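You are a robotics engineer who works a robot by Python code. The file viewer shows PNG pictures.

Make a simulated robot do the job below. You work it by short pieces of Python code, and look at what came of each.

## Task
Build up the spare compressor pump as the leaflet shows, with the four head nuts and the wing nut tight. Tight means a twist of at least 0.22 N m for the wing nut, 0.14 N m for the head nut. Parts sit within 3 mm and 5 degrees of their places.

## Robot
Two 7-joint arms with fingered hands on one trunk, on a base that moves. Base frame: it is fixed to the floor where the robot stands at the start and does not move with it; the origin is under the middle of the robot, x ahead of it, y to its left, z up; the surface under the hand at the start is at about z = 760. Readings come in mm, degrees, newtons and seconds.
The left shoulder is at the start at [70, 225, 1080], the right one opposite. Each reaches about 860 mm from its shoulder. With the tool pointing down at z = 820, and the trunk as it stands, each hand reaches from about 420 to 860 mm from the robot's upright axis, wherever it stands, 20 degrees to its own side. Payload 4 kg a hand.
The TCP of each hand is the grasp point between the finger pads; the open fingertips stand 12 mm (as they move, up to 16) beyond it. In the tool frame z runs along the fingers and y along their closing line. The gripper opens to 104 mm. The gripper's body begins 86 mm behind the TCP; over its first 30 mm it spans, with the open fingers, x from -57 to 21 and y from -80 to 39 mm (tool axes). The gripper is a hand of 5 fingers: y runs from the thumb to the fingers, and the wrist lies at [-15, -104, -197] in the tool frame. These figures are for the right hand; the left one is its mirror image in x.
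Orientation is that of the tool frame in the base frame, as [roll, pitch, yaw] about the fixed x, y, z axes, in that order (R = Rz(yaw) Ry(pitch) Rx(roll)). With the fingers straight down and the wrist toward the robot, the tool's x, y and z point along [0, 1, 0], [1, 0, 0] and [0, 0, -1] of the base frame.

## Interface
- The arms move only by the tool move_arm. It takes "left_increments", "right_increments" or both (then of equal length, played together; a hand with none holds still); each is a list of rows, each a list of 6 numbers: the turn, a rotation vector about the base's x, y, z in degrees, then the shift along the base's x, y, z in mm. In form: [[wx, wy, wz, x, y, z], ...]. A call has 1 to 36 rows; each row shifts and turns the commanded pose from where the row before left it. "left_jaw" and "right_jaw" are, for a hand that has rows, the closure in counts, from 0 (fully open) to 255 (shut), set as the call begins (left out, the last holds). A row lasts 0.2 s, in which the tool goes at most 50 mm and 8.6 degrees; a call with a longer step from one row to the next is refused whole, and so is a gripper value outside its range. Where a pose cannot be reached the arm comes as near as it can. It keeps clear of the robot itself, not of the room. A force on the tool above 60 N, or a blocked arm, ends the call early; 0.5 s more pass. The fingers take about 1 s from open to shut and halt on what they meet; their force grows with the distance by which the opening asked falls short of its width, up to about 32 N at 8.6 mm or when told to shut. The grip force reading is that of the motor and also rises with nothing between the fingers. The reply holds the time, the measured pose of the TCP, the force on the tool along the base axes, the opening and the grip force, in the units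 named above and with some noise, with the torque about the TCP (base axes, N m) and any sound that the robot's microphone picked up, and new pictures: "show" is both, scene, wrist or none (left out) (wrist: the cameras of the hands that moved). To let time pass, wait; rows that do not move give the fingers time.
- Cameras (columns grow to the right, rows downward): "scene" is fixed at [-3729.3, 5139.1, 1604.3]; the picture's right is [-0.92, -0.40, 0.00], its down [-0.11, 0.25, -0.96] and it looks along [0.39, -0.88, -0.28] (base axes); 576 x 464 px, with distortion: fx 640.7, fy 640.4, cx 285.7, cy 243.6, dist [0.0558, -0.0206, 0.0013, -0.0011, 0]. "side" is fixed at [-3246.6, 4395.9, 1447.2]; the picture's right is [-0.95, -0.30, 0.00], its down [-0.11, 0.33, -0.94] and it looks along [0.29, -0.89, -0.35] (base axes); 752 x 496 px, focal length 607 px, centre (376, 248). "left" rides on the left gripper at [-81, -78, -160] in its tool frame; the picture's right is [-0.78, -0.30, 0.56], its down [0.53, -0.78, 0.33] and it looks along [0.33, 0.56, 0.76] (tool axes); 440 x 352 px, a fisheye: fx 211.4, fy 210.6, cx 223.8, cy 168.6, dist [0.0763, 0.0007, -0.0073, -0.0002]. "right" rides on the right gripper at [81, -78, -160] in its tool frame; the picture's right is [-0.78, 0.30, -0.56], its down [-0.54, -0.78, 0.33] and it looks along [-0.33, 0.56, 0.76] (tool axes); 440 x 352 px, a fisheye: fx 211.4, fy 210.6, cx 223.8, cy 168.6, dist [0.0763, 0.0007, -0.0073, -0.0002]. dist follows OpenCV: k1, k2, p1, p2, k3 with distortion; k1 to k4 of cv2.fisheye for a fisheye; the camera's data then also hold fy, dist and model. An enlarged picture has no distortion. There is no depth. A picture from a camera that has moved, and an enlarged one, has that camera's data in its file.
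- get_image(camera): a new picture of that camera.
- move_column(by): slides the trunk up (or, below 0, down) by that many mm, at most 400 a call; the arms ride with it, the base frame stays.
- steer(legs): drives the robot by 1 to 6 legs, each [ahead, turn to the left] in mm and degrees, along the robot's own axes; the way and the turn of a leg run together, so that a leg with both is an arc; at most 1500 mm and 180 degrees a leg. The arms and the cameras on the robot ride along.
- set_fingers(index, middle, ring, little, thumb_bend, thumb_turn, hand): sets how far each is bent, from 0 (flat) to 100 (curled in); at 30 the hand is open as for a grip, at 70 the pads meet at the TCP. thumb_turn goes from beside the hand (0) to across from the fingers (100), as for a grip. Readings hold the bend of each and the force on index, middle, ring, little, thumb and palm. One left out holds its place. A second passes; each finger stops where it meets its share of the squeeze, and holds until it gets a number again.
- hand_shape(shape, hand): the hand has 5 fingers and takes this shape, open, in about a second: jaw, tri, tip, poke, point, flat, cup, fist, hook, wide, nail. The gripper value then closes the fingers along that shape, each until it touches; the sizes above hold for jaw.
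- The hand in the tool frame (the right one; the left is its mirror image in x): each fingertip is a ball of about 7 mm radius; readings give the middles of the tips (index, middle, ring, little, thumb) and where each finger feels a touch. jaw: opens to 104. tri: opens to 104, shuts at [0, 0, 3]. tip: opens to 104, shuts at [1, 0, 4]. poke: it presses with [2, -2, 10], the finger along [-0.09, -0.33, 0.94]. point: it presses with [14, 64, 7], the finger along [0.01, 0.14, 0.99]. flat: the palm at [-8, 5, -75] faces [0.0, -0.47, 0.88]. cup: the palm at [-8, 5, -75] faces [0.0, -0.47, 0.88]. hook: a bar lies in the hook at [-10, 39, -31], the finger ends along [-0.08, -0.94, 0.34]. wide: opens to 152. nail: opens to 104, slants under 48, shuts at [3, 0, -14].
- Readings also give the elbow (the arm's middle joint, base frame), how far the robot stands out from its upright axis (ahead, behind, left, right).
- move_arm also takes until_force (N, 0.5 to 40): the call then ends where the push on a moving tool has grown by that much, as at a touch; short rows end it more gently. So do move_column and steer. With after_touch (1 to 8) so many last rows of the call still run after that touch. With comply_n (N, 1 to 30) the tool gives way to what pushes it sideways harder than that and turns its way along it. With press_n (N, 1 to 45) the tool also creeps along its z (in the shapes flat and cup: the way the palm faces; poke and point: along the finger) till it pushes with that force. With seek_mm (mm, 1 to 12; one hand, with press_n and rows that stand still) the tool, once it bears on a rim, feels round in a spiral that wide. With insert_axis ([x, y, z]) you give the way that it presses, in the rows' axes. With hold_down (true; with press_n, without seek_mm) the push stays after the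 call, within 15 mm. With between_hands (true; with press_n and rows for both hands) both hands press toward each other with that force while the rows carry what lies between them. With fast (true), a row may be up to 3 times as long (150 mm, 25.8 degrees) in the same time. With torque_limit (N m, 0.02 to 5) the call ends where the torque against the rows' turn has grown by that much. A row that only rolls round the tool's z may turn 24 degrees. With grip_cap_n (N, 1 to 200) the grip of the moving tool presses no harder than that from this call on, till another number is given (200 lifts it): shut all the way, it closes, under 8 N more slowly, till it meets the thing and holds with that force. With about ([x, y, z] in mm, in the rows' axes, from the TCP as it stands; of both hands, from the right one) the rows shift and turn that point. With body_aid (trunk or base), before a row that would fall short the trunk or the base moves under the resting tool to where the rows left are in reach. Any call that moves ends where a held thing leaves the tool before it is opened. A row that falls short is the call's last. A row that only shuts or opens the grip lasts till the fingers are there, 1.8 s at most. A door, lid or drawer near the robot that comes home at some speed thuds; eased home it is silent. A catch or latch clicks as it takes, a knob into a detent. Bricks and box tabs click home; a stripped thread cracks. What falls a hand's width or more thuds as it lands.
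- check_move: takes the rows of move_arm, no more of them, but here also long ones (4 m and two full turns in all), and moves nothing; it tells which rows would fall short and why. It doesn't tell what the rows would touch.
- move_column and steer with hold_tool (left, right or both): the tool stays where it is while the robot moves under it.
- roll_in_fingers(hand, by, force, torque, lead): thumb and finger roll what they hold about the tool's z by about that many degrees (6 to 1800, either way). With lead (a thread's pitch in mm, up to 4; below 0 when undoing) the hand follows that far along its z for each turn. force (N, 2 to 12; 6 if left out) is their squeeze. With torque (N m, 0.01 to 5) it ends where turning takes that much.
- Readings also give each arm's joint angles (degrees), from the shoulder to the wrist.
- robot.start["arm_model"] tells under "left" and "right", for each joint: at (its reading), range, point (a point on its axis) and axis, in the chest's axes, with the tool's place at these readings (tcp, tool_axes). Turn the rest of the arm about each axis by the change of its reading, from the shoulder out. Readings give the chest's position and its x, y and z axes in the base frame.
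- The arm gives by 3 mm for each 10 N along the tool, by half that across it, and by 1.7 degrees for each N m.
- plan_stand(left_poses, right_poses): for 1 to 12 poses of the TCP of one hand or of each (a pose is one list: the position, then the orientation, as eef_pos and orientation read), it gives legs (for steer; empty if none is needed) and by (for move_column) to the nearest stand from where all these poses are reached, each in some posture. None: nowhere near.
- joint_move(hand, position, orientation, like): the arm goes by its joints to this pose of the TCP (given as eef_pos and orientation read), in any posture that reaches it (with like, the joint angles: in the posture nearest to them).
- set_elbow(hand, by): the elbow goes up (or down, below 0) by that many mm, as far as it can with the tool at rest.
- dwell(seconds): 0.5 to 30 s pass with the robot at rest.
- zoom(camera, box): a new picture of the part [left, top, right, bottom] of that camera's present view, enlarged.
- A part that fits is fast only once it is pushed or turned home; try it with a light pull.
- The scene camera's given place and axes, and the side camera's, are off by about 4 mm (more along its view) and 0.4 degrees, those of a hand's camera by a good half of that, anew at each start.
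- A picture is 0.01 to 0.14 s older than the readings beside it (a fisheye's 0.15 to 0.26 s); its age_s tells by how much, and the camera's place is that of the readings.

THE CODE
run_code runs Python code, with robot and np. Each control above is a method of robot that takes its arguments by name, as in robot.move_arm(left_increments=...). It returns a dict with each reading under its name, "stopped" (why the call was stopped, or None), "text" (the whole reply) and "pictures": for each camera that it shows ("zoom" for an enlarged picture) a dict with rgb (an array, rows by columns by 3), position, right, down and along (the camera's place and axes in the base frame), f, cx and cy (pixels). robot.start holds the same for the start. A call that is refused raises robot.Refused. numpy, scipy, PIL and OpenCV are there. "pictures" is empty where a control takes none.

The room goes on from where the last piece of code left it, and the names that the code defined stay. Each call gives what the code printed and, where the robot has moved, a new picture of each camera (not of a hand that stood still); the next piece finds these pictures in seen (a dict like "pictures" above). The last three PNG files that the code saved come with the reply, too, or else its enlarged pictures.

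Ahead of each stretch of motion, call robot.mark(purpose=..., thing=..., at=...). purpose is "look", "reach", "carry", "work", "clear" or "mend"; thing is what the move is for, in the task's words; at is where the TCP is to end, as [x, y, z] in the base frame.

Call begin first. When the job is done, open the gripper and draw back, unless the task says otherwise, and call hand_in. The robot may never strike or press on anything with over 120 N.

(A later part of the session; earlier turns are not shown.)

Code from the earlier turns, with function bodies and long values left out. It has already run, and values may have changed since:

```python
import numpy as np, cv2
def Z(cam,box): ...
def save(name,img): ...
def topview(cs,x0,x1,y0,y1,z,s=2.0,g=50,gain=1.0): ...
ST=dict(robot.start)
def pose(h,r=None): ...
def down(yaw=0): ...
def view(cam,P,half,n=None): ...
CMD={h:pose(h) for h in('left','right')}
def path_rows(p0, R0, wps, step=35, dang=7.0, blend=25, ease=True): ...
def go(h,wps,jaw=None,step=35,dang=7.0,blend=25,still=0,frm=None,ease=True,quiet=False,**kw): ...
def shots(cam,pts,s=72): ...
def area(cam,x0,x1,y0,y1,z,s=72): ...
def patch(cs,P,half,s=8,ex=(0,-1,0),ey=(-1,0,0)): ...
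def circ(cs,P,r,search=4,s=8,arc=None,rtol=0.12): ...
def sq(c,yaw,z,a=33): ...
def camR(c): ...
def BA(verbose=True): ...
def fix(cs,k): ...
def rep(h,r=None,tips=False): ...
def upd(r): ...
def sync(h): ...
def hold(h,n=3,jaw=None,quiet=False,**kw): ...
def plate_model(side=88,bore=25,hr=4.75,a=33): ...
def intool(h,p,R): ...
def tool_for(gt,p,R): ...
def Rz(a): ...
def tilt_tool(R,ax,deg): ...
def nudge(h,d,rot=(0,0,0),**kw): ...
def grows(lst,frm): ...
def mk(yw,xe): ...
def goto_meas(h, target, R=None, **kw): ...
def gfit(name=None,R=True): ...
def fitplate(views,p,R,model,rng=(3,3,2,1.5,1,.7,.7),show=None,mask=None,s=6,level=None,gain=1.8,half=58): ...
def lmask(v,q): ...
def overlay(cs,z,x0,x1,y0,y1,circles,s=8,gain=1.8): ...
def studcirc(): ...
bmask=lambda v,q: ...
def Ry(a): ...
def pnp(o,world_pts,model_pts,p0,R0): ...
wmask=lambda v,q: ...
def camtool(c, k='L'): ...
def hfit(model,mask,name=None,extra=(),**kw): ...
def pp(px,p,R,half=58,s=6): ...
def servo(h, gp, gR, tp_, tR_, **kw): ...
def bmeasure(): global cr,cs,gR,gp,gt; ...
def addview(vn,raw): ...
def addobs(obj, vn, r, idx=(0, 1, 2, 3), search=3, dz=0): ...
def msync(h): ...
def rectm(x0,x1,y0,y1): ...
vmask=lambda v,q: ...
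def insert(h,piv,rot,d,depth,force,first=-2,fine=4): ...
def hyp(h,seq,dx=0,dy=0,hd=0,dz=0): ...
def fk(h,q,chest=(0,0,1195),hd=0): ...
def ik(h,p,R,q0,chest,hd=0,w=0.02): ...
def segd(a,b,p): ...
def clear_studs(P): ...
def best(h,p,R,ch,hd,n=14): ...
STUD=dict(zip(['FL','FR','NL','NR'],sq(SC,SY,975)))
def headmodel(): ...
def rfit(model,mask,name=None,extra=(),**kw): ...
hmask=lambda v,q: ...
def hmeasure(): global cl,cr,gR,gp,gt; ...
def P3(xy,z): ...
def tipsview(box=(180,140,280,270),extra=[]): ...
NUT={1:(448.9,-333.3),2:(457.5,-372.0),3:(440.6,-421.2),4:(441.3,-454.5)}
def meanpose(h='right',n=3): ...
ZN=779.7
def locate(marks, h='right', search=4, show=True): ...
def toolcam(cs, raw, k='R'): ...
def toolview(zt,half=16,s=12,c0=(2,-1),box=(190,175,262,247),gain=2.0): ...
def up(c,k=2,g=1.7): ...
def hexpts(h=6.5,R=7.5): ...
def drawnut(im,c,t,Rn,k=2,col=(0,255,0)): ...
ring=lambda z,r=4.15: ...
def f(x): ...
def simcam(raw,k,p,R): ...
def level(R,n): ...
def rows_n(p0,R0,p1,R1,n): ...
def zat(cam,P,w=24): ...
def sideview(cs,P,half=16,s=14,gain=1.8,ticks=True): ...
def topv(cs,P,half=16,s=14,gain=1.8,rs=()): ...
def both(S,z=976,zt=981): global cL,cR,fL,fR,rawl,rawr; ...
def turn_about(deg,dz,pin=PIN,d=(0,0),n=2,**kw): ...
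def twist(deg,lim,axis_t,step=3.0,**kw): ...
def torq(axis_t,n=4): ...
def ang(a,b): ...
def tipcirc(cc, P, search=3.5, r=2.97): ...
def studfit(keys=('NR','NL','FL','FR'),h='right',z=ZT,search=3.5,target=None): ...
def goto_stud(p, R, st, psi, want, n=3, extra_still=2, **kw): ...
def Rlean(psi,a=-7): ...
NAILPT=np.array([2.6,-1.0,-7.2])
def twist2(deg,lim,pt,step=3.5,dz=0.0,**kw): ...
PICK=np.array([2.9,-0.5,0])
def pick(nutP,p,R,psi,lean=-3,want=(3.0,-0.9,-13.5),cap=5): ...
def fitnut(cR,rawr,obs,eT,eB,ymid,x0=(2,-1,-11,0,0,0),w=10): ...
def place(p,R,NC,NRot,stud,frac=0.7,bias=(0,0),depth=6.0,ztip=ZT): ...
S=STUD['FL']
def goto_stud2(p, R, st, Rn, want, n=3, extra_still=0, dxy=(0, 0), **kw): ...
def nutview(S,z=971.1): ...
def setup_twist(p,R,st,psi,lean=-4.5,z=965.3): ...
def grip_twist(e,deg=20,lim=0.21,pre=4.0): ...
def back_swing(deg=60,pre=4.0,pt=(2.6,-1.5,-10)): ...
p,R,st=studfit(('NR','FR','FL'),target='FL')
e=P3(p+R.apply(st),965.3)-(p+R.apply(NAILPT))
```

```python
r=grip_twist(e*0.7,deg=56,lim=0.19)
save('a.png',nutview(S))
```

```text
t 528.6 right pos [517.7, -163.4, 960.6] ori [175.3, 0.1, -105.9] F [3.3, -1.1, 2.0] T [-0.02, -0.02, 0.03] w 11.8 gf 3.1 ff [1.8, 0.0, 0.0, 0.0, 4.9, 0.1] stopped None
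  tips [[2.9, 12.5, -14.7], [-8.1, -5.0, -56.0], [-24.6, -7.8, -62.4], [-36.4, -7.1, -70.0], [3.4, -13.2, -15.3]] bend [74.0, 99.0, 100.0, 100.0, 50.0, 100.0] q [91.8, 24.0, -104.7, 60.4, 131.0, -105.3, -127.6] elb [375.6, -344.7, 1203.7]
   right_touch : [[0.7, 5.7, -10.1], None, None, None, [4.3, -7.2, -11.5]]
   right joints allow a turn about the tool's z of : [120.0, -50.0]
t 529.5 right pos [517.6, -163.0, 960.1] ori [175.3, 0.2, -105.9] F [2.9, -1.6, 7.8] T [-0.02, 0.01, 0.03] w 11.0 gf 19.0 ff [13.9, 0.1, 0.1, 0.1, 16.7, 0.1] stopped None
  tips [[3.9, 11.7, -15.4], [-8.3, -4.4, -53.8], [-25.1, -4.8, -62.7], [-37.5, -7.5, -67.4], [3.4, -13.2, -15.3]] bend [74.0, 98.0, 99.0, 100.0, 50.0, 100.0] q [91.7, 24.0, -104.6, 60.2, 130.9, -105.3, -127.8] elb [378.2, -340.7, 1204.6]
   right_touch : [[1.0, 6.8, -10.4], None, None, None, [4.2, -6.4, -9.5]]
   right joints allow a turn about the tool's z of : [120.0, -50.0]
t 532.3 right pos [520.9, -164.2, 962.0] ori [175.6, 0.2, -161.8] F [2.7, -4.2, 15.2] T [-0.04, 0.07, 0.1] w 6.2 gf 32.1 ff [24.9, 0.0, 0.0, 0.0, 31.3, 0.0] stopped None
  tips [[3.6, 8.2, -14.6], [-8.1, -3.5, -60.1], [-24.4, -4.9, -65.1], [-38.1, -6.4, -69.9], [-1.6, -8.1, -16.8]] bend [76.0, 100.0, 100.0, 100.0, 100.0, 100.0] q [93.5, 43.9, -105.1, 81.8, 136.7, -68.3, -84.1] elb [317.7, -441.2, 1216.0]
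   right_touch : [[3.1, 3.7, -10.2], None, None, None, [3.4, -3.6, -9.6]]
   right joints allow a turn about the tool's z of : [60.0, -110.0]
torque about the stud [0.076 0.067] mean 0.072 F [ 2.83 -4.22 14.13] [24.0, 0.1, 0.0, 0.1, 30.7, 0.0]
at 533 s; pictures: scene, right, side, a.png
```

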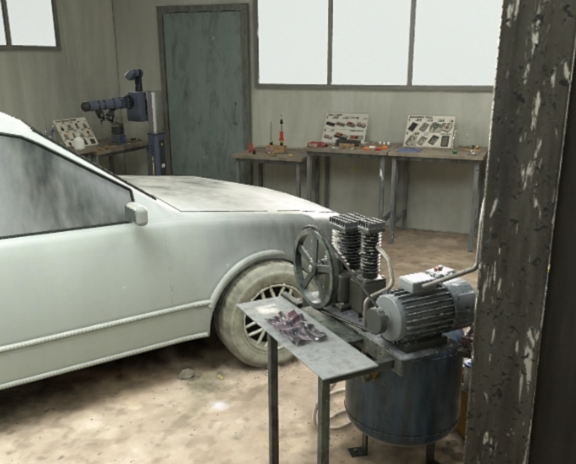

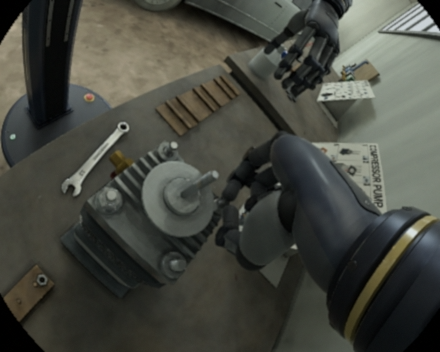

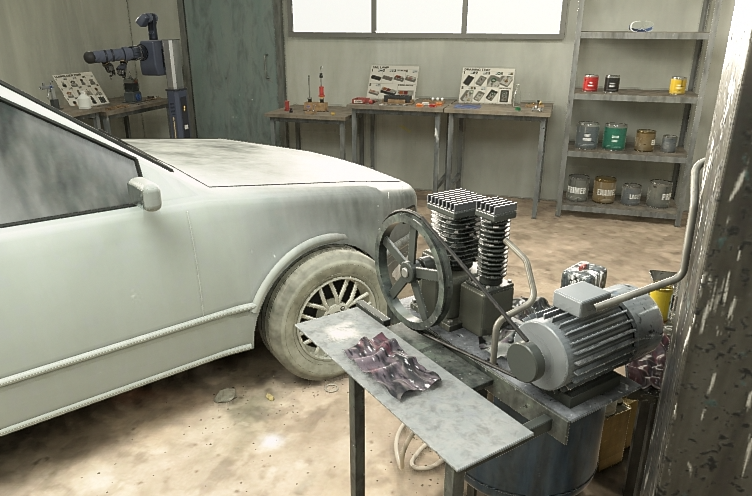

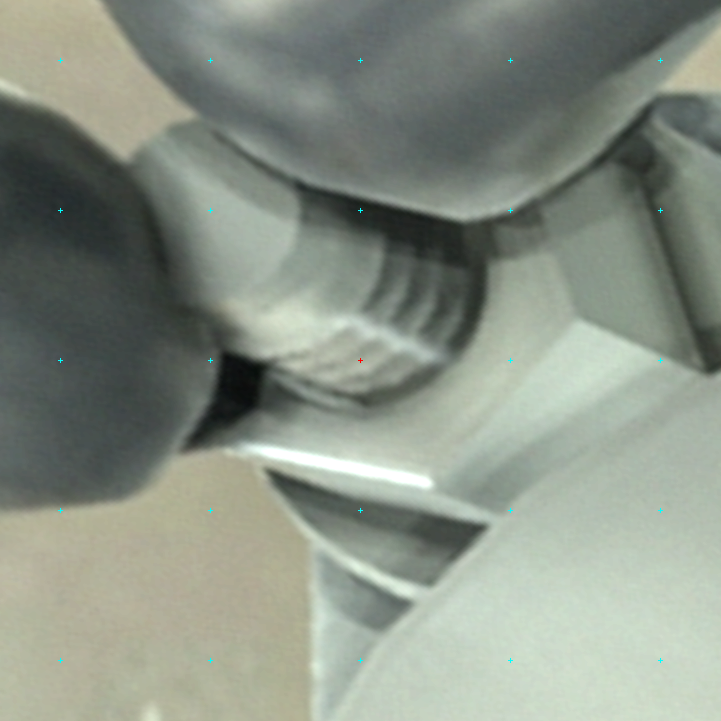

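```python
r=back_swing(57,pre=4.0)
p,R,st=studfit(('NR','FR','FL'),target='FL')
e=P3(p+R.apply(st),965.3)-(p+R.apply(NAILPT));print('nail error',e.round(2))
save('a.png',nutview(S))
```

```text
t 535.5 right pos [517.8, -164.4, 957.5] ori [175.2, 0.6, -105.3] F [-0.3, 0.9, 0.1] T [-0.01, 0.01, 0.01] w 19.4 gf 0.1 ff [0.1, 0.0, 0.0, 0.0, 0.0, 0.0] stopped None
   right joints allow a turn about the tool's z of : [120.0, -50.0]
studfit rec [ 519.1 -164.3  957.1] corr [-1.55  0.44  0.56 -0.04] res 0.06 [[2.1, -0.6], [1.8, -0.6], [1.9, -0.9]]
 true TCP [ 517.6 -163.8  957.6] stud tip in tool [ 3.250e+00 -2.000e-02 -2.046e+01]
nail error [-0.13 -0.76  0.59]
at 535 s; pictures: scene, right, side, loc.png, a.png
```

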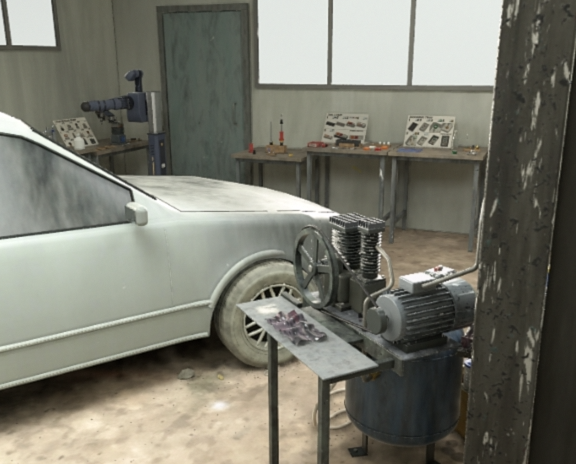

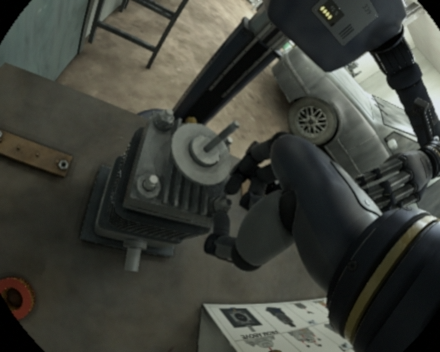

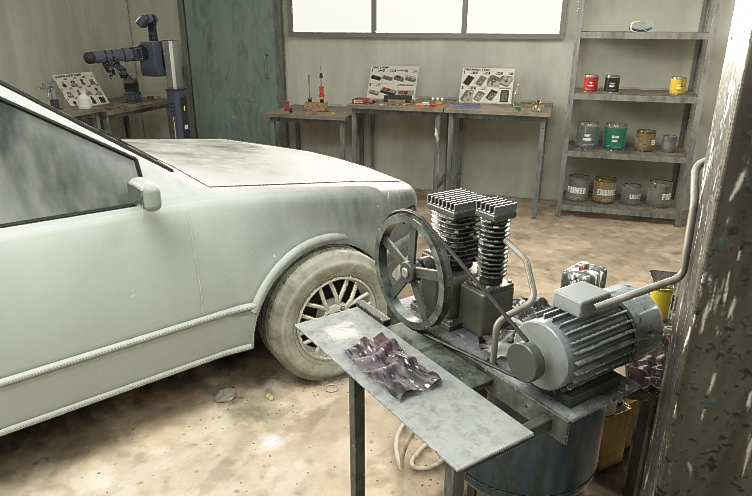

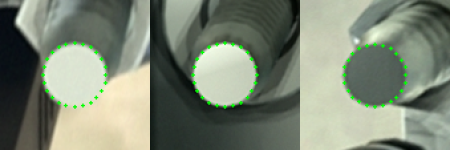

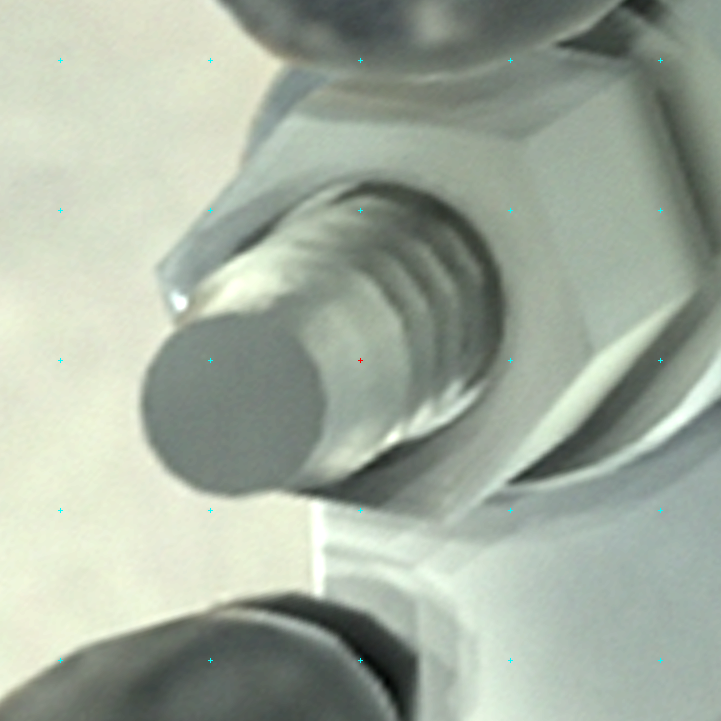

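```python
def short(r):
    t=r['right_fingertips']
    print('  t',r['time'],'z',r['right_eef_pos'][2],'psi',round((r['right_orientation'][2]-90)%360,1),'F',r['right_contact_force'],'Tz',r['right_torque'][2],'ff',r['right_finger forces'][0],r['right_finger forces'][4],'idx',t[0],'th',t[4],'stop',r['stopped'])
def grip_deep(e,pre=9.5):
    r=upd(robot.move_arm(right_increments=[[0.,0.,0.,float(e[0]),float(e[1]),float(e[2])],[0.]*6],right_jaw=228,grip_cap_n=200));short(r)
    r=upd(robot.move_arm(right_increments=[[0,0,0,0,0,-pre*0.5],[0,0,0,0,0,-pre*0.35],[0,0,0,0,0,-pre*0.15]],right_jaw=255));short(r)
    return r
def step_twist(deg,lim=0.3,pt=(2.6,-1.5,-10)):
    p,R=pose('right');ab=R.apply(pt);n=int(np.ceil(abs(deg)/5))
    r=upd(robot.move_arm(right_increments=[[0.,0.,float(-deg/n),0.,0.,0.]]*n,about=[float(x) for x in ab],torque_limit=lim));short(r);return r
def gripping(r): return r['right_fingertips'][0][1]-r['right_fingertips'][4][1]>20
r=grip_deep(e*[1,1,0.5])
for d in (10,7,7):
    if not gripping(r) or r['right_torque'][2]>0.27: break
    r=step_twist(d)
if gripping(r): torq((2.6,-0.5),3)
save('a.png',nutview(S))
```

```text
t 536.8 z 961.0 psi 164.7 F [-0.3, -0.5, 2.6] Tz 0.01 ff 4.6 4.0 idx [3.2, 12.1, -13.7] th [2.8, -12.3, -15.8] stop None
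  t 537.6 z 959.3 psi 165.2 F [4.6, -4.0, 20.7] Tz 0.01 ff 29.7 36.3 idx [2.7, 12.1, -15.0] th [2.8, -12.3, -15.8] stop None
  t 538.4 z 958.7 psi 155.1 F [0.6, -3.1, 17.8] Tz 0.09 ff 30.5 33.5 idx [2.7, 12.1, -15.0] th [3.5, -13.8, -17.5] stop None
  t 539.0 z 958.7 psi 148.4 F [1.6, -2.7, 18.5] Tz 0.08 ff 30.3 33.8 idx [2.7, 12.1, -15.0] th [3.5, -13.8, -17.5] stop None
  t 539.8 z 959.3 psi 141.4 F [0.2, -3.1, 16.4] Tz 0.08 ff 29.4 32.5 idx [2.7, 12.1, -15.0] th [3.5, -13.8, -17.5] stop None
torque about the stud [0.147 0.116 0.077] mean 0.114 F [-0.3  -2.63 17.07] [29.3, 0.0, 0.0, 0.0, 33.0, 0.0]
at 541 s; pictures: scene, right, side, a.png
```

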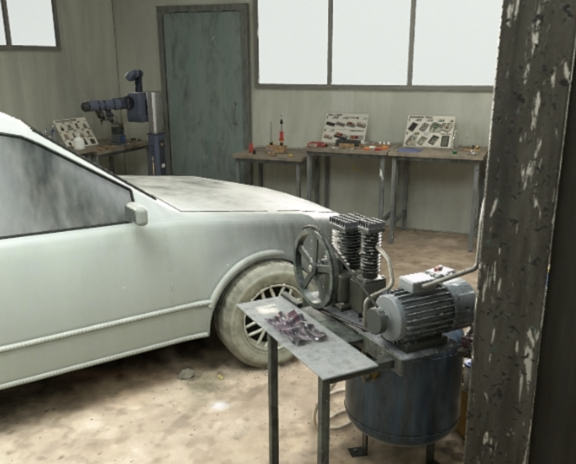

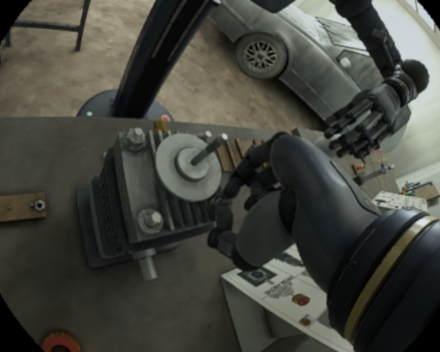

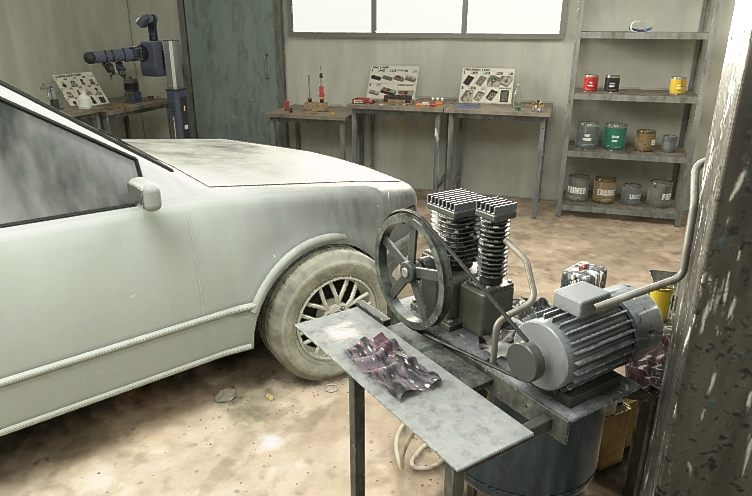

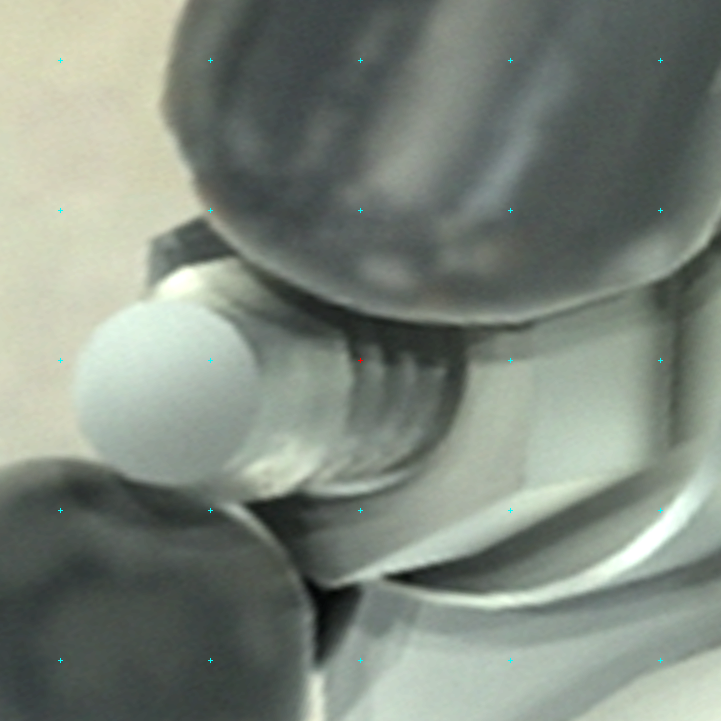

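```python
for d in (10,10,8,7):
    if not gripping(r) or r['right_torque'][2]>0.27: break
    r=step_twist(d)
if gripping(r): torq((2.6,-0.5),3)
save('a.png',nutview(S))
```

```text
t 542.1 z 959.1 psi 131.4 F [3.7, -2.5, 16.0] Tz 0.17 ff 29.5 34.7 idx [2.7, 12.1, -15.0] th [3.3, -11.2, -16.7] stop None
  t 542.8 z 959.1 psi 121.5 F [-0.2, -3.8, 18.7] Tz 0.19 ff 30.5 35.2 idx [2.7, 12.1, -15.0] th [3.3, -11.2, -16.7] stop None
  t 543.5 z 959.3 psi 113.4 F [-0.2, -4.4, 17.2] Tz 0.23 ff 31.3 36.0 idx [2.9, 11.3, -13.8] th [1.0, -11.7, -16.3] stop None
  t 544.2 z 958.6 psi 106.4 F [-0.9, -6.0, 15.7] Tz 0.19 ff 31.6 37.6 idx [2.9, 11.3, -13.8] th [1.8, -11.3, -16.9] stop None
torque about the stud [0.198 0.209 0.159] mean 0.189 F [-0.88 -5.13 16.28] [31.4, 0.0, 0.0, 0.0, 37.6, 0.0]
at 546 s; pictures: scene, right, side, a.png
```

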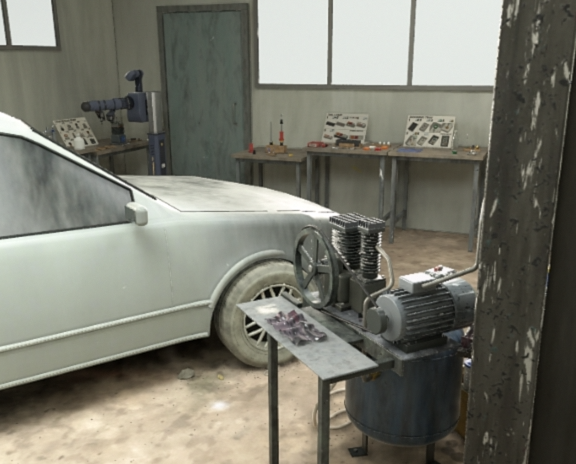

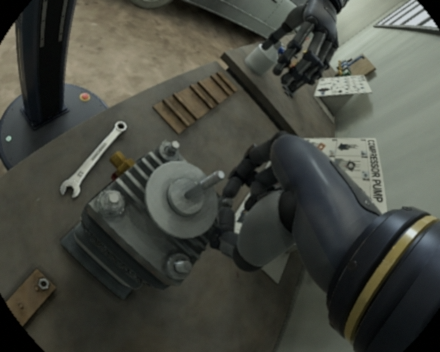

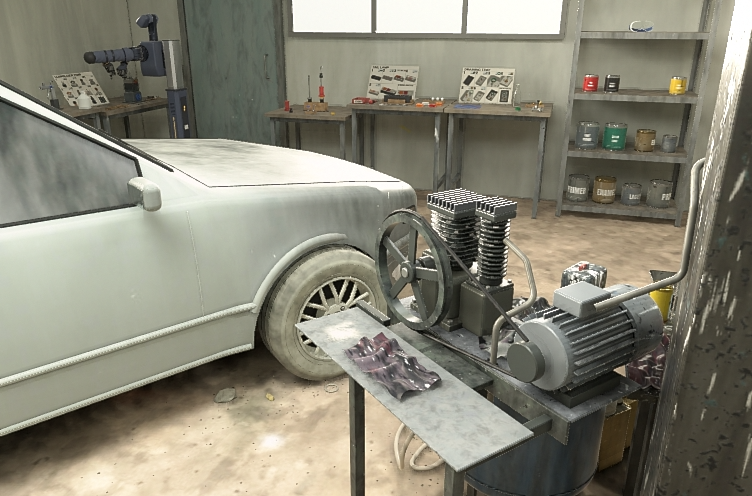

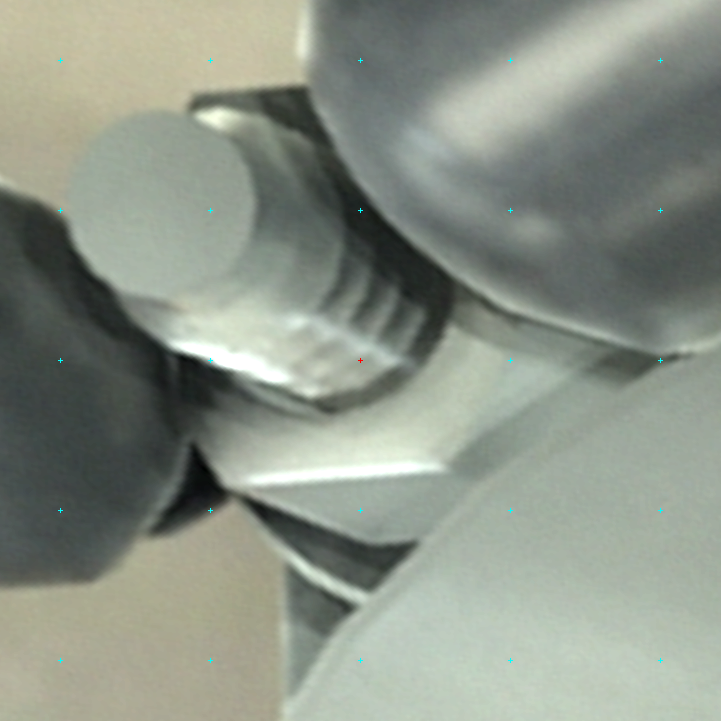

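```python
p,R=pose('right');ab=R.apply((2.6,-1.5,-10))
r=upd(robot.move_arm(right_increments=[[0,0,-1.5,0,0,1.6],[0,0,-1.5,0,0,1.6]],about=[float(x) for x in ab]));short(r)
torq((2.6,-0.5),4);short(ST)
save('a.png',nutview(S))
```

```text
t 546.3 z 958.9 psi 103.3 F [-3.0, -5.0, 12.2] Tz 0.17 ff 28.9 34.9 idx [2.9, 11.3, -13.8] th [1.2, -11.9, -15.6] stop None
torque about the stud [0.141 0.192 0.161 0.161] mean 0.164 F [-1.73 -4.42 11.71] [29.1, 0.0, 0.0, 0.0, 34.6, 0.0]
  t 548.4 z 958.9 psi 103.3 F [-1.7, -5.7, 11.9] Tz 0.17 ff 29.1 34.6 idx [2.9, 11.3, -13.8] th [1.2, -11.9, -15.6] stop None
at 548 s; pictures: scene, right, side, a.png
```

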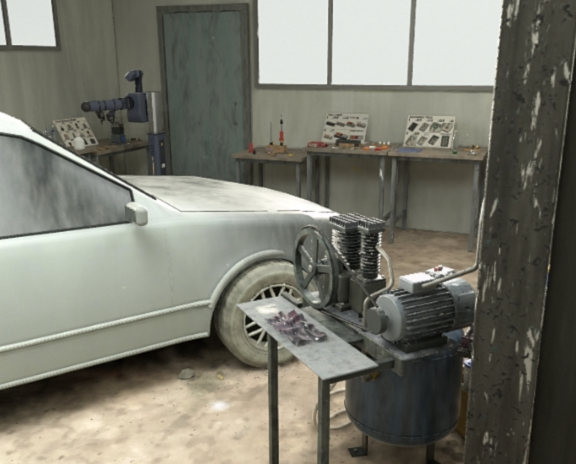

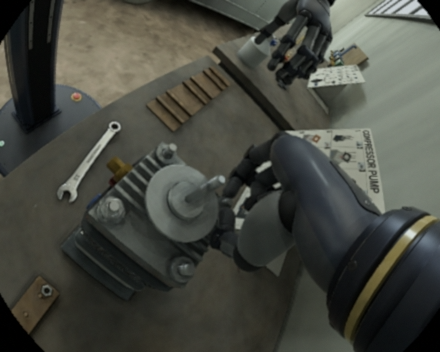

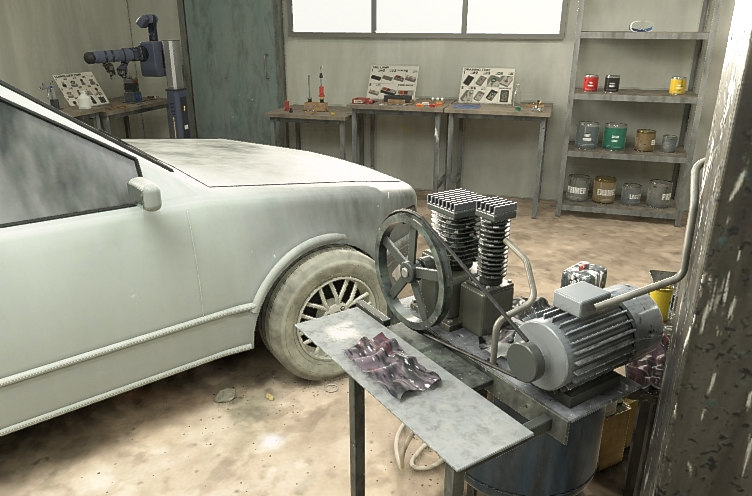

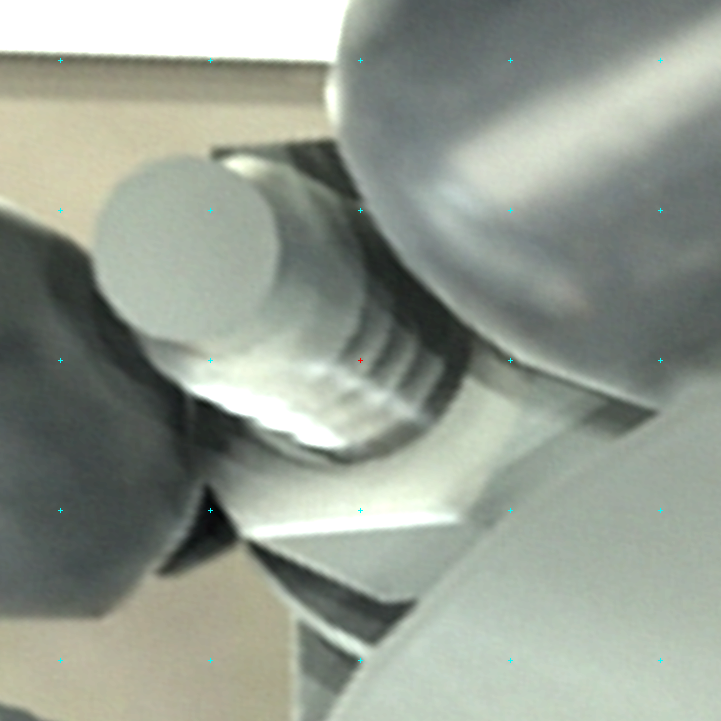

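```python
r=upd(robot.move_arm(right_increments=[[0,0,0,0,0,1.5]]*2));short(r)
torq((2.6,-0.5),3)
if gripping(ST) and ST['right_mean force'][2]>3:
    r=upd(robot.move_arm(right_increments=[[0,0,0,0,0,1.2]]*2));short(r)
    torq((2.6,-0.5),4)
short(ST)
```

```text
t 549.1 z 959.2 psi 103.2 F [-0.8, -3.4, 7.0] Tz 0.15 ff 26.9 31.6 idx [3.9, 11.6, -13.3] th [1.2, -11.9, -15.6] stop None
torque about the stud [0.134 0.143 0.133] mean 0.137 F [-0.15 -2.76  6.26] [27.0, 0.0, 0.0, 0.0, 30.7, 0.0]
  t 551.1 z 959.4 psi 103.2 F [0.7, -3.4, 4.7] Tz 0.13 ff 26.3 31.3 idx [3.9, 11.6, -13.3] th [1.2, -11.9, -15.6] stop None
torque about the stud [0.09  0.149 0.178 0.16 ] mean 0.144 F [ 0.82 -3.89  5.15] [26.2, 0.0, 0.0, 0.0, 31.6, 0.0]
  t 553.1 z 959.4 psi 103.2 F [0.9, -4.6, 5.7] Tz 0.17 ff 26.2 31.6 idx [3.9, 11.6, -13.3] th [1.2, -11.9, -15.6] stop None
at 553 s; pictures: scene, side
```

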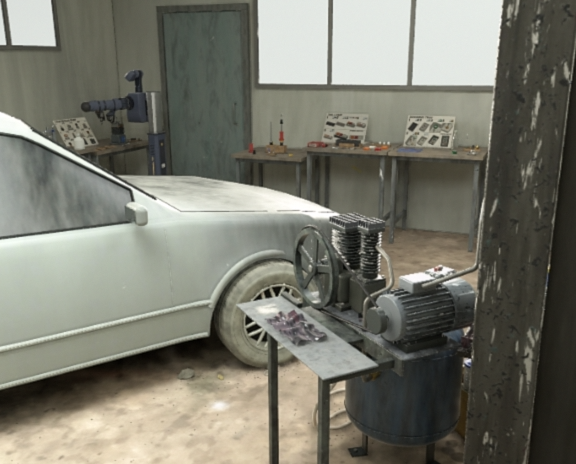

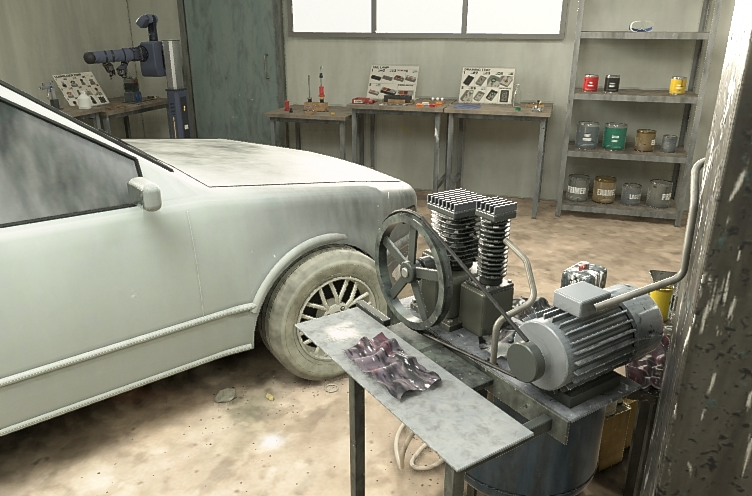

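```python
spL=fix(area('left',320,400,-240,-50,763),'L');spR=fix(area('right',320,400,-240,-50,763),'R')
print(spL[0]['position'],spR[0]['position'])
save('a.png',np.vstack([topview(c,315,400,-245,-50,764,s=6,g=10,gain=1.3) for c in (spL,spR)]))
print(robot.start['text'][:1500])
```

```text
[ 326.53301279  132.80387654 1153.00317985] [ 462.47833387 -272.1114902  1112.96216612]
time: 0.0
left_eef_pos: [513.6, 60.6, 1121.0]
left_orientation: [179.9, 0.0, 90.0]
left_contact_force: [-0.4, -0.2, 0.3]
left_torque: [0.05, 0.0, 0.0]
left_grip_width: 103.6
left_grip_force: 0.1
left_shape: jaw
left_bend: [30.0, 30.0, 30.0, 30.0, 30.0, 97.0]
left_finger forces: [0.1, 0.0, 0.1, 0.0, 0.1, 0.0]
left_fingertips: [[-6.0, 58.3, 2.9], [11.3, 59.2, 4.0], [28.4, 60.0, 0.4], [42.7, 56.9, -19.5], [0.5, -58.7, 2.3]]
left_joint angles: [98.9, 21.1, -56.1, 100.5, 66.0, -115.2, 66.0]
left_elbow: [378.0, 329.0, 1138.1]
right_eef_pos: [410.5, -395.6, 1091.7]
right_orientation: [-179.9, -0.1, 89.9]
right_contact_force: [-0.1, 0.0, -0.1]
right_torque: [0.02, 0.01, -0.02]
right_grip_width: 103.5
right_grip_force: 0.0
right_shape: jaw
right_bend: [30.0, 30.0, 30.0, 30.0, 30.0, 97.0]
right_finger forces: [0.0, 0.0, 0.1, 0.0, 0.1, 0.0]
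right_fingertips: [[5.6, 58.2, 2.9], [-11.8, 59.4, 3.9], [-28.2, 59.1, -0.7], [-43.2, 56.6, -18.9], [0.9, -58.8, 2.8]]
right_joint angles: [25.6, 111.5, 2.6, 117.5, 105.0, -72.3, 27.9]
right_elbow: [34.4, -533.2, 1197.2]
trunk travel left (down, up): [-575.0, 365.0]
robot x, y, heading: [0.7, -0.1, 0.0]
stands out: [590.0, 270.0, 402.0, 609.0]
chest position: [-0.2, -0.6, 1079.6]
chest axes: [[1.0, 0.0, -0.0002], [0.0, 1.0, 0.0001], [0.0002, -0.0001, 1.0]]
at 553 s; pictures: a.png
```

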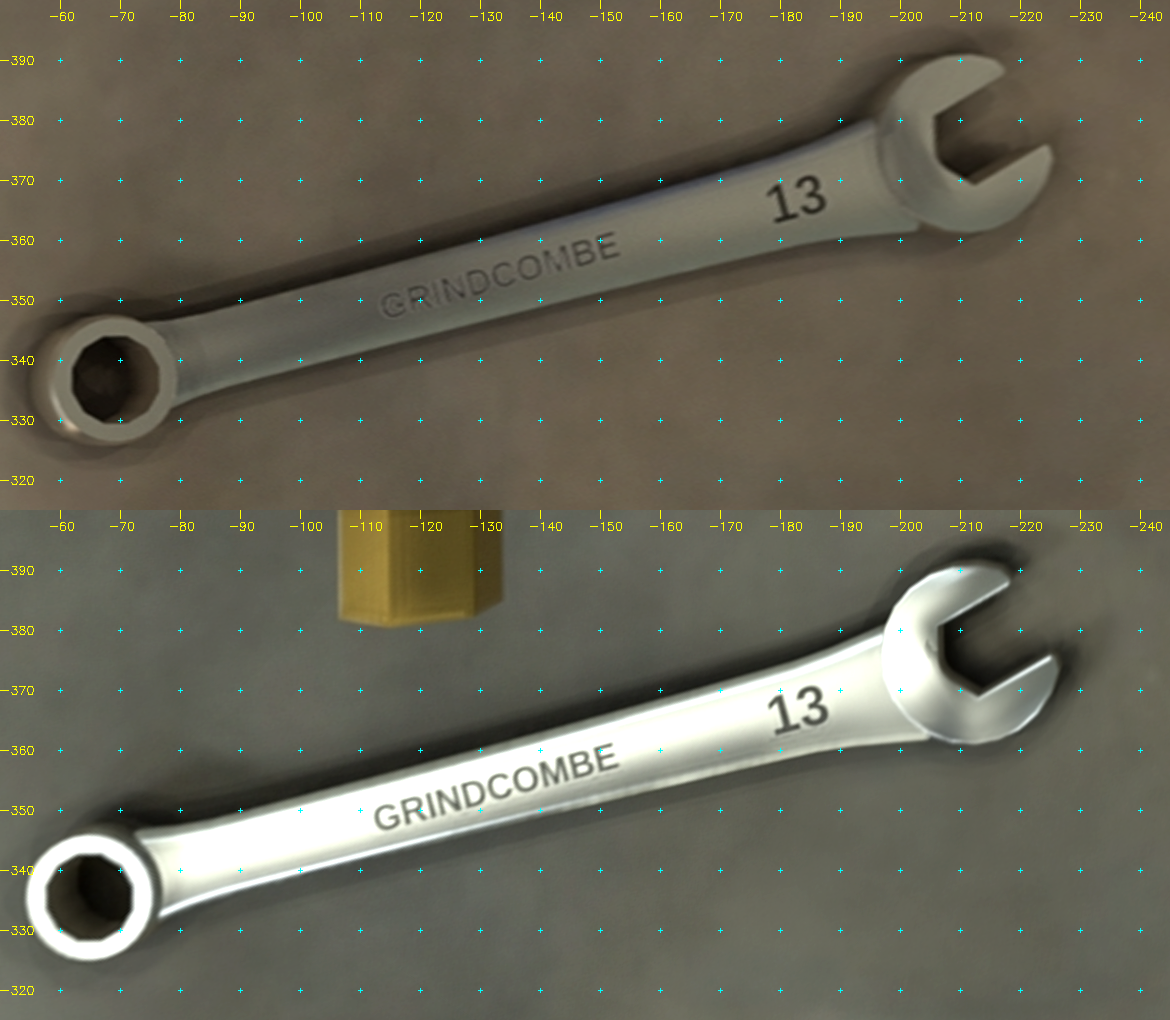

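```python
pc,Rc=pose('right');pc=pc+[0,0.5,-1.7];print(pc)
Rn=Rlean(26,-3);hov=P3(NUT[1],790)-Rn.apply(PICK)
wps=[(pc+[1,1,30],Rc),(np.array([552,-185,996.]),down(98)),(np.array([556,-275,995.]),down(72)),(np.array([465,-338,915.]),down(36)),(hov+[0,0,25],Rn),(hov,Rn)]
rows=[[0.]*6]+path_rows(pc,Rc,wps,step=36,dang=8.0,blend=18)+[[0.]*6]*2
t=robot.check_move(right_increments=rows)['text'].split('\n')[0];print(len(rows),t);print(np.round(rows[:5],1))
if 'every row' in t:
    robot.mark(purpose='reach',thing='third head nut',at=[float(hov[0]),float(hov[1]),762.])
    r=upd(robot.move_arm(right_increments=rows,right_jaw=199));rep('right',r,tips=True);CMD['right']=(hov,Rn)
    save('a.png',tipsview((150,120,300,270)))
```

```text
[ 520.4 -165.9  957.7]
19 every row is in reach
[[  0.    0.    0.    0.    0.    0. ]
 [ -0.   -0.   -0.    0.3   0.3  10.1]
 [ -0.8  -0.1  -1.    6.3  -3.2  18.1]
 [ -3.   -0.3  -4.6  21.  -17.3   8.9]
 [ -0.6  -0.   -7.1   5.1 -24.8   0.9]]
t 558.4 right pos [448.4, -335.4, 788.7] ori [177.0, 0.0, 116.1] F [0.1, 0.0, -0.6] T [0.01, 0.04, -0.03] w 23.0 gf 0.0 ff [0.1, 0.0, 0.1, 0.1, 0.0, 0.0] stopped None
  tips [[2.4, 19.2, -13.5], [-8.5, -4.3, -48.1], [-24.4, -6.2, -55.8], [-37.5, -8.5, -62.0], [2.4, -19.3, -15.4]] bend [72.0, 93.0, 95.0, 96.0, 50.0, 100.0] q [79.1, 77.7, -119.8, 110.9, 38.3, -17.0, 42.0] elb [151.0, -544.7, 1170.2]
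   right_mean force : [0.05, 0.15, -0.22]
   right joints allow a turn about the tool's z of : [150.0, 0.0]
at 558 s; pictures: scene, right, side, a.png
```

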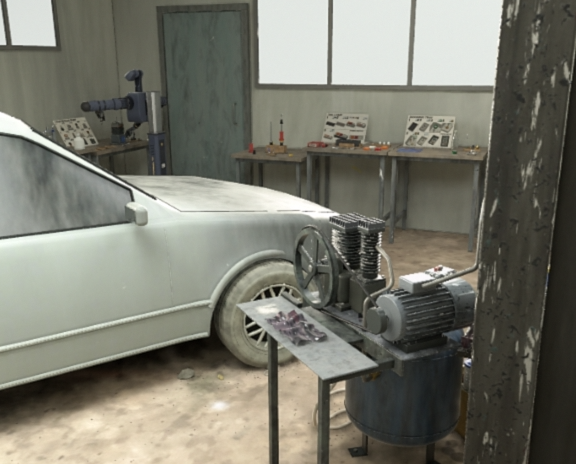

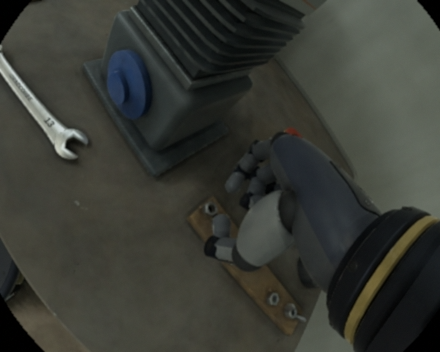

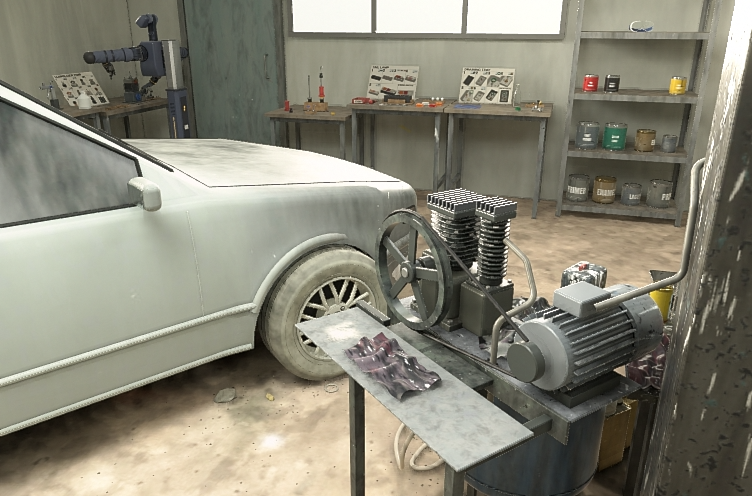

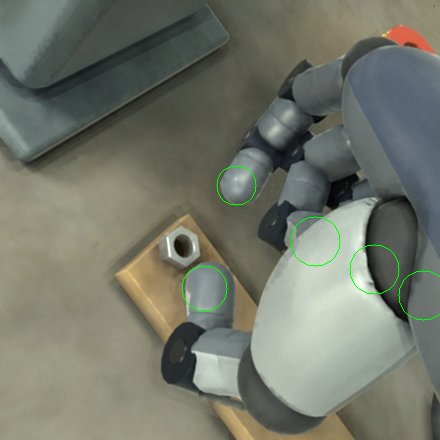

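```python
spR2=fix(area('right',340,400,-240,-130,763),'R')
p,R=locate([(P3(NUT[n],ZN),4.15) for n in (1,4)],search=4)
print(p,'nut in tool',R.inv().apply(P3(NUT[1],ZN)-p))
spR2=[dict(c,position=c['position']+(p-camtool(robot.get_image(camera='right')['pictures']['right'],'R')[0])) for c in spR2]
r,Rn=pick(P3(NUT[1],ZN),p,R,26)
im,tc=toolview(-15.8);save('a.png',im)
```

```text
locate: rec [ 448.3 -336.7  788.9] corr [-0.17  0.78  1.42] res [0.16, 0.15] r [np.float64(4.1), np.float64(4.21)]
[ 448.1211052  -335.88712287  790.35045132] nut in tool [ 1.95445144  1.28377334 10.7361092 ]
t 559.7 right pos [453.1, -333.8, 767.1] ori [177.0, 0.0, 116.1] F [-0.4, -0.4, -0.6] T [0.02, 0.01, 0.0] w 23.0 gf 0.0 ff [0.1, 0.0, 0.0, 0.0, 0.0, 0.0] stopped None
   right joints allow a turn about the tool's z of : [150.0, -10.0]
t 560.7 right pos [454.0, -333.3, 763.0] ori [177.0, 0.0, 116.1] F [0.0, -1.2, 3.4] T [-0.04, 0.06, 0.02] w 23.3 gf 0.0 ff [0.1, 0.0, 0.0, 0.0, 3.5, 0.0] stopped None
   right_mean force : [-0.4, -0.17, 0.81]
   right_touch : [None, None, None, None, [-1.3, -19.8, -7.9]]
   right joints allow a turn about the tool's z of : [160.0, -10.0]
at 561 s; pictures: scene, right, side, loc.png, a.png
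```

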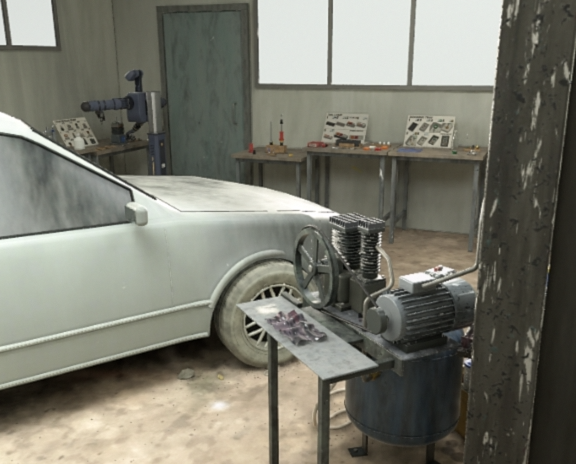

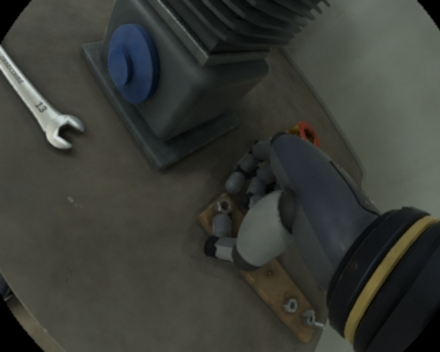

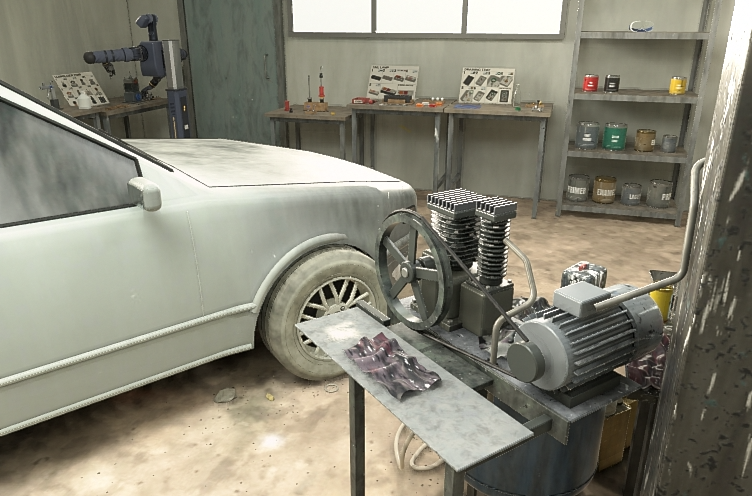

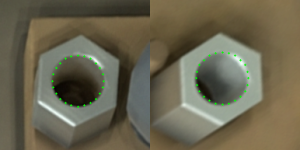

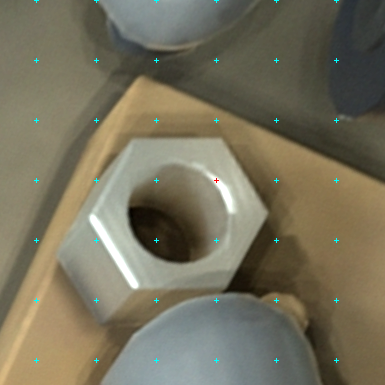

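```python
r=upd(robot.move_arm(right_increments=[[0,0,0,-1.4,-0.7,0]]+[[0.]*6]*4,right_jaw=255,grip_cap_n=4.5,press_n=3));rep('right',r,tips=True)
p0,R0=pose('right');p0=np.array([452.2,-334.2,p0[2]-0.9]);R0=Rn
Rn=Rlean(45,-3);NC=np.array([2.0,-1.0,-10.5])
tg=P3(STUD['FR'][:2],978+3.25+7.5)-Rn.apply(NC)
robot.mark(purpose='carry',thing='third head nut',at=[float(tg[0]),float(tg[1]),966.])
lift=[[0,0,0,0,0,4.],[0,0,0,0,0,8.],[0,0,0,0,0,8.],[0,0,0,0,0,12.]]
wps=[(np.array([485,-325,930.]),Rlean(34,-3)),(np.array([520,-280,1000.]),Rlean(44,-3)),(tg+[1,-5,14],Rn),(tg,Rn)]
rows=lift+path_rows(p0+[0,0,32],R0,wps,step=32,blend=22)+[[0.]*6]*2
t=robot.check_move(right_increments=rows)['text'].split('\n')[0];print(len(rows),t)
if 'every row' in t and r['right_grip_width']>6:
    r=upd(robot.move_arm(right_increments=rows));rep('right',r,tips=True);CMD['right']=(tg,Rn)
    rawr=robot.get_image(camera='right')['pictures']['right'];cR=Z('right',[204,190,240,226])
    cL,rawl=zat('left',P3(STUD['FR'],984),24)
    save('a.png',up(cR));save('b.png',up(cL))
```

```text
t 562.2 right pos [450.9, -333.3, 763.0] ori [177.0, 0.0, 116.1] F [-0.8, -0.4, 3.2] T [0.06, -0.01, 0.01] w 9.1 gf 4.0 ff [5.4, 0.0, 0.0, 0.0, 6.0, 0.0] stopped None
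  tips [[3.6, 10.7, -14.0], [-7.1, -3.4, -52.7], [-25.2, -7.2, -61.1], [-35.6, -8.2, -66.9], [2.6, -13.1, -15.9]] bend [74.0, 97.0, 99.0, 100.0, 50.0, 100.0] q [71.0, 74.6, -114.9, 106.7, 30.3, -15.0, 49.1] elb [163.5, -537.4, 1155.4]
   right_mean force : [-0.58, -0.29, 2.7]
   right_touch : [[3.6, 6.4, -10.6], None, None, None, [2.0, -8.5, -10.9]]
   right joints allow a turn about the tool's z of : [160.0, -10.0]
17 every row is in reach
t 565.8 right pos [522.0, -234.8, 978.6] ori [176.6, -0.1, 135.0] F [1.1, 0.3, -0.4] T [0.01, -0.04, 0.01] w 8.8 gf 4.3 ff [4.0, 0.0, 0.1, 0.1, 4.1, 0.0] stopped None
  tips [[2.3, 10.8, -13.6], [-8.1, -2.5, -56.3], [-24.6, -5.5, -63.0], [-36.7, -7.3, -68.1], [2.6, -13.1, -15.9]] bend [74.0, 99.0, 100.0, 100.0, 50.0, 100.0] q [105.5, 66.4, -113.2, 110.9, 94.7, -39.1, -3.2] elb [213.1, -523.2, 1226.2]
   right_mean force : [0.1, 0.05, -0.1]
   right_touch : [[1.8, 4.4, -10.9], None, None, None, [1.8, -8.9, -11.0]]
   right joints allow a turn about the tool's z of : [160.0, -170.0]
at 566 s; pictures: scene, right, side, a.png, b.png
```

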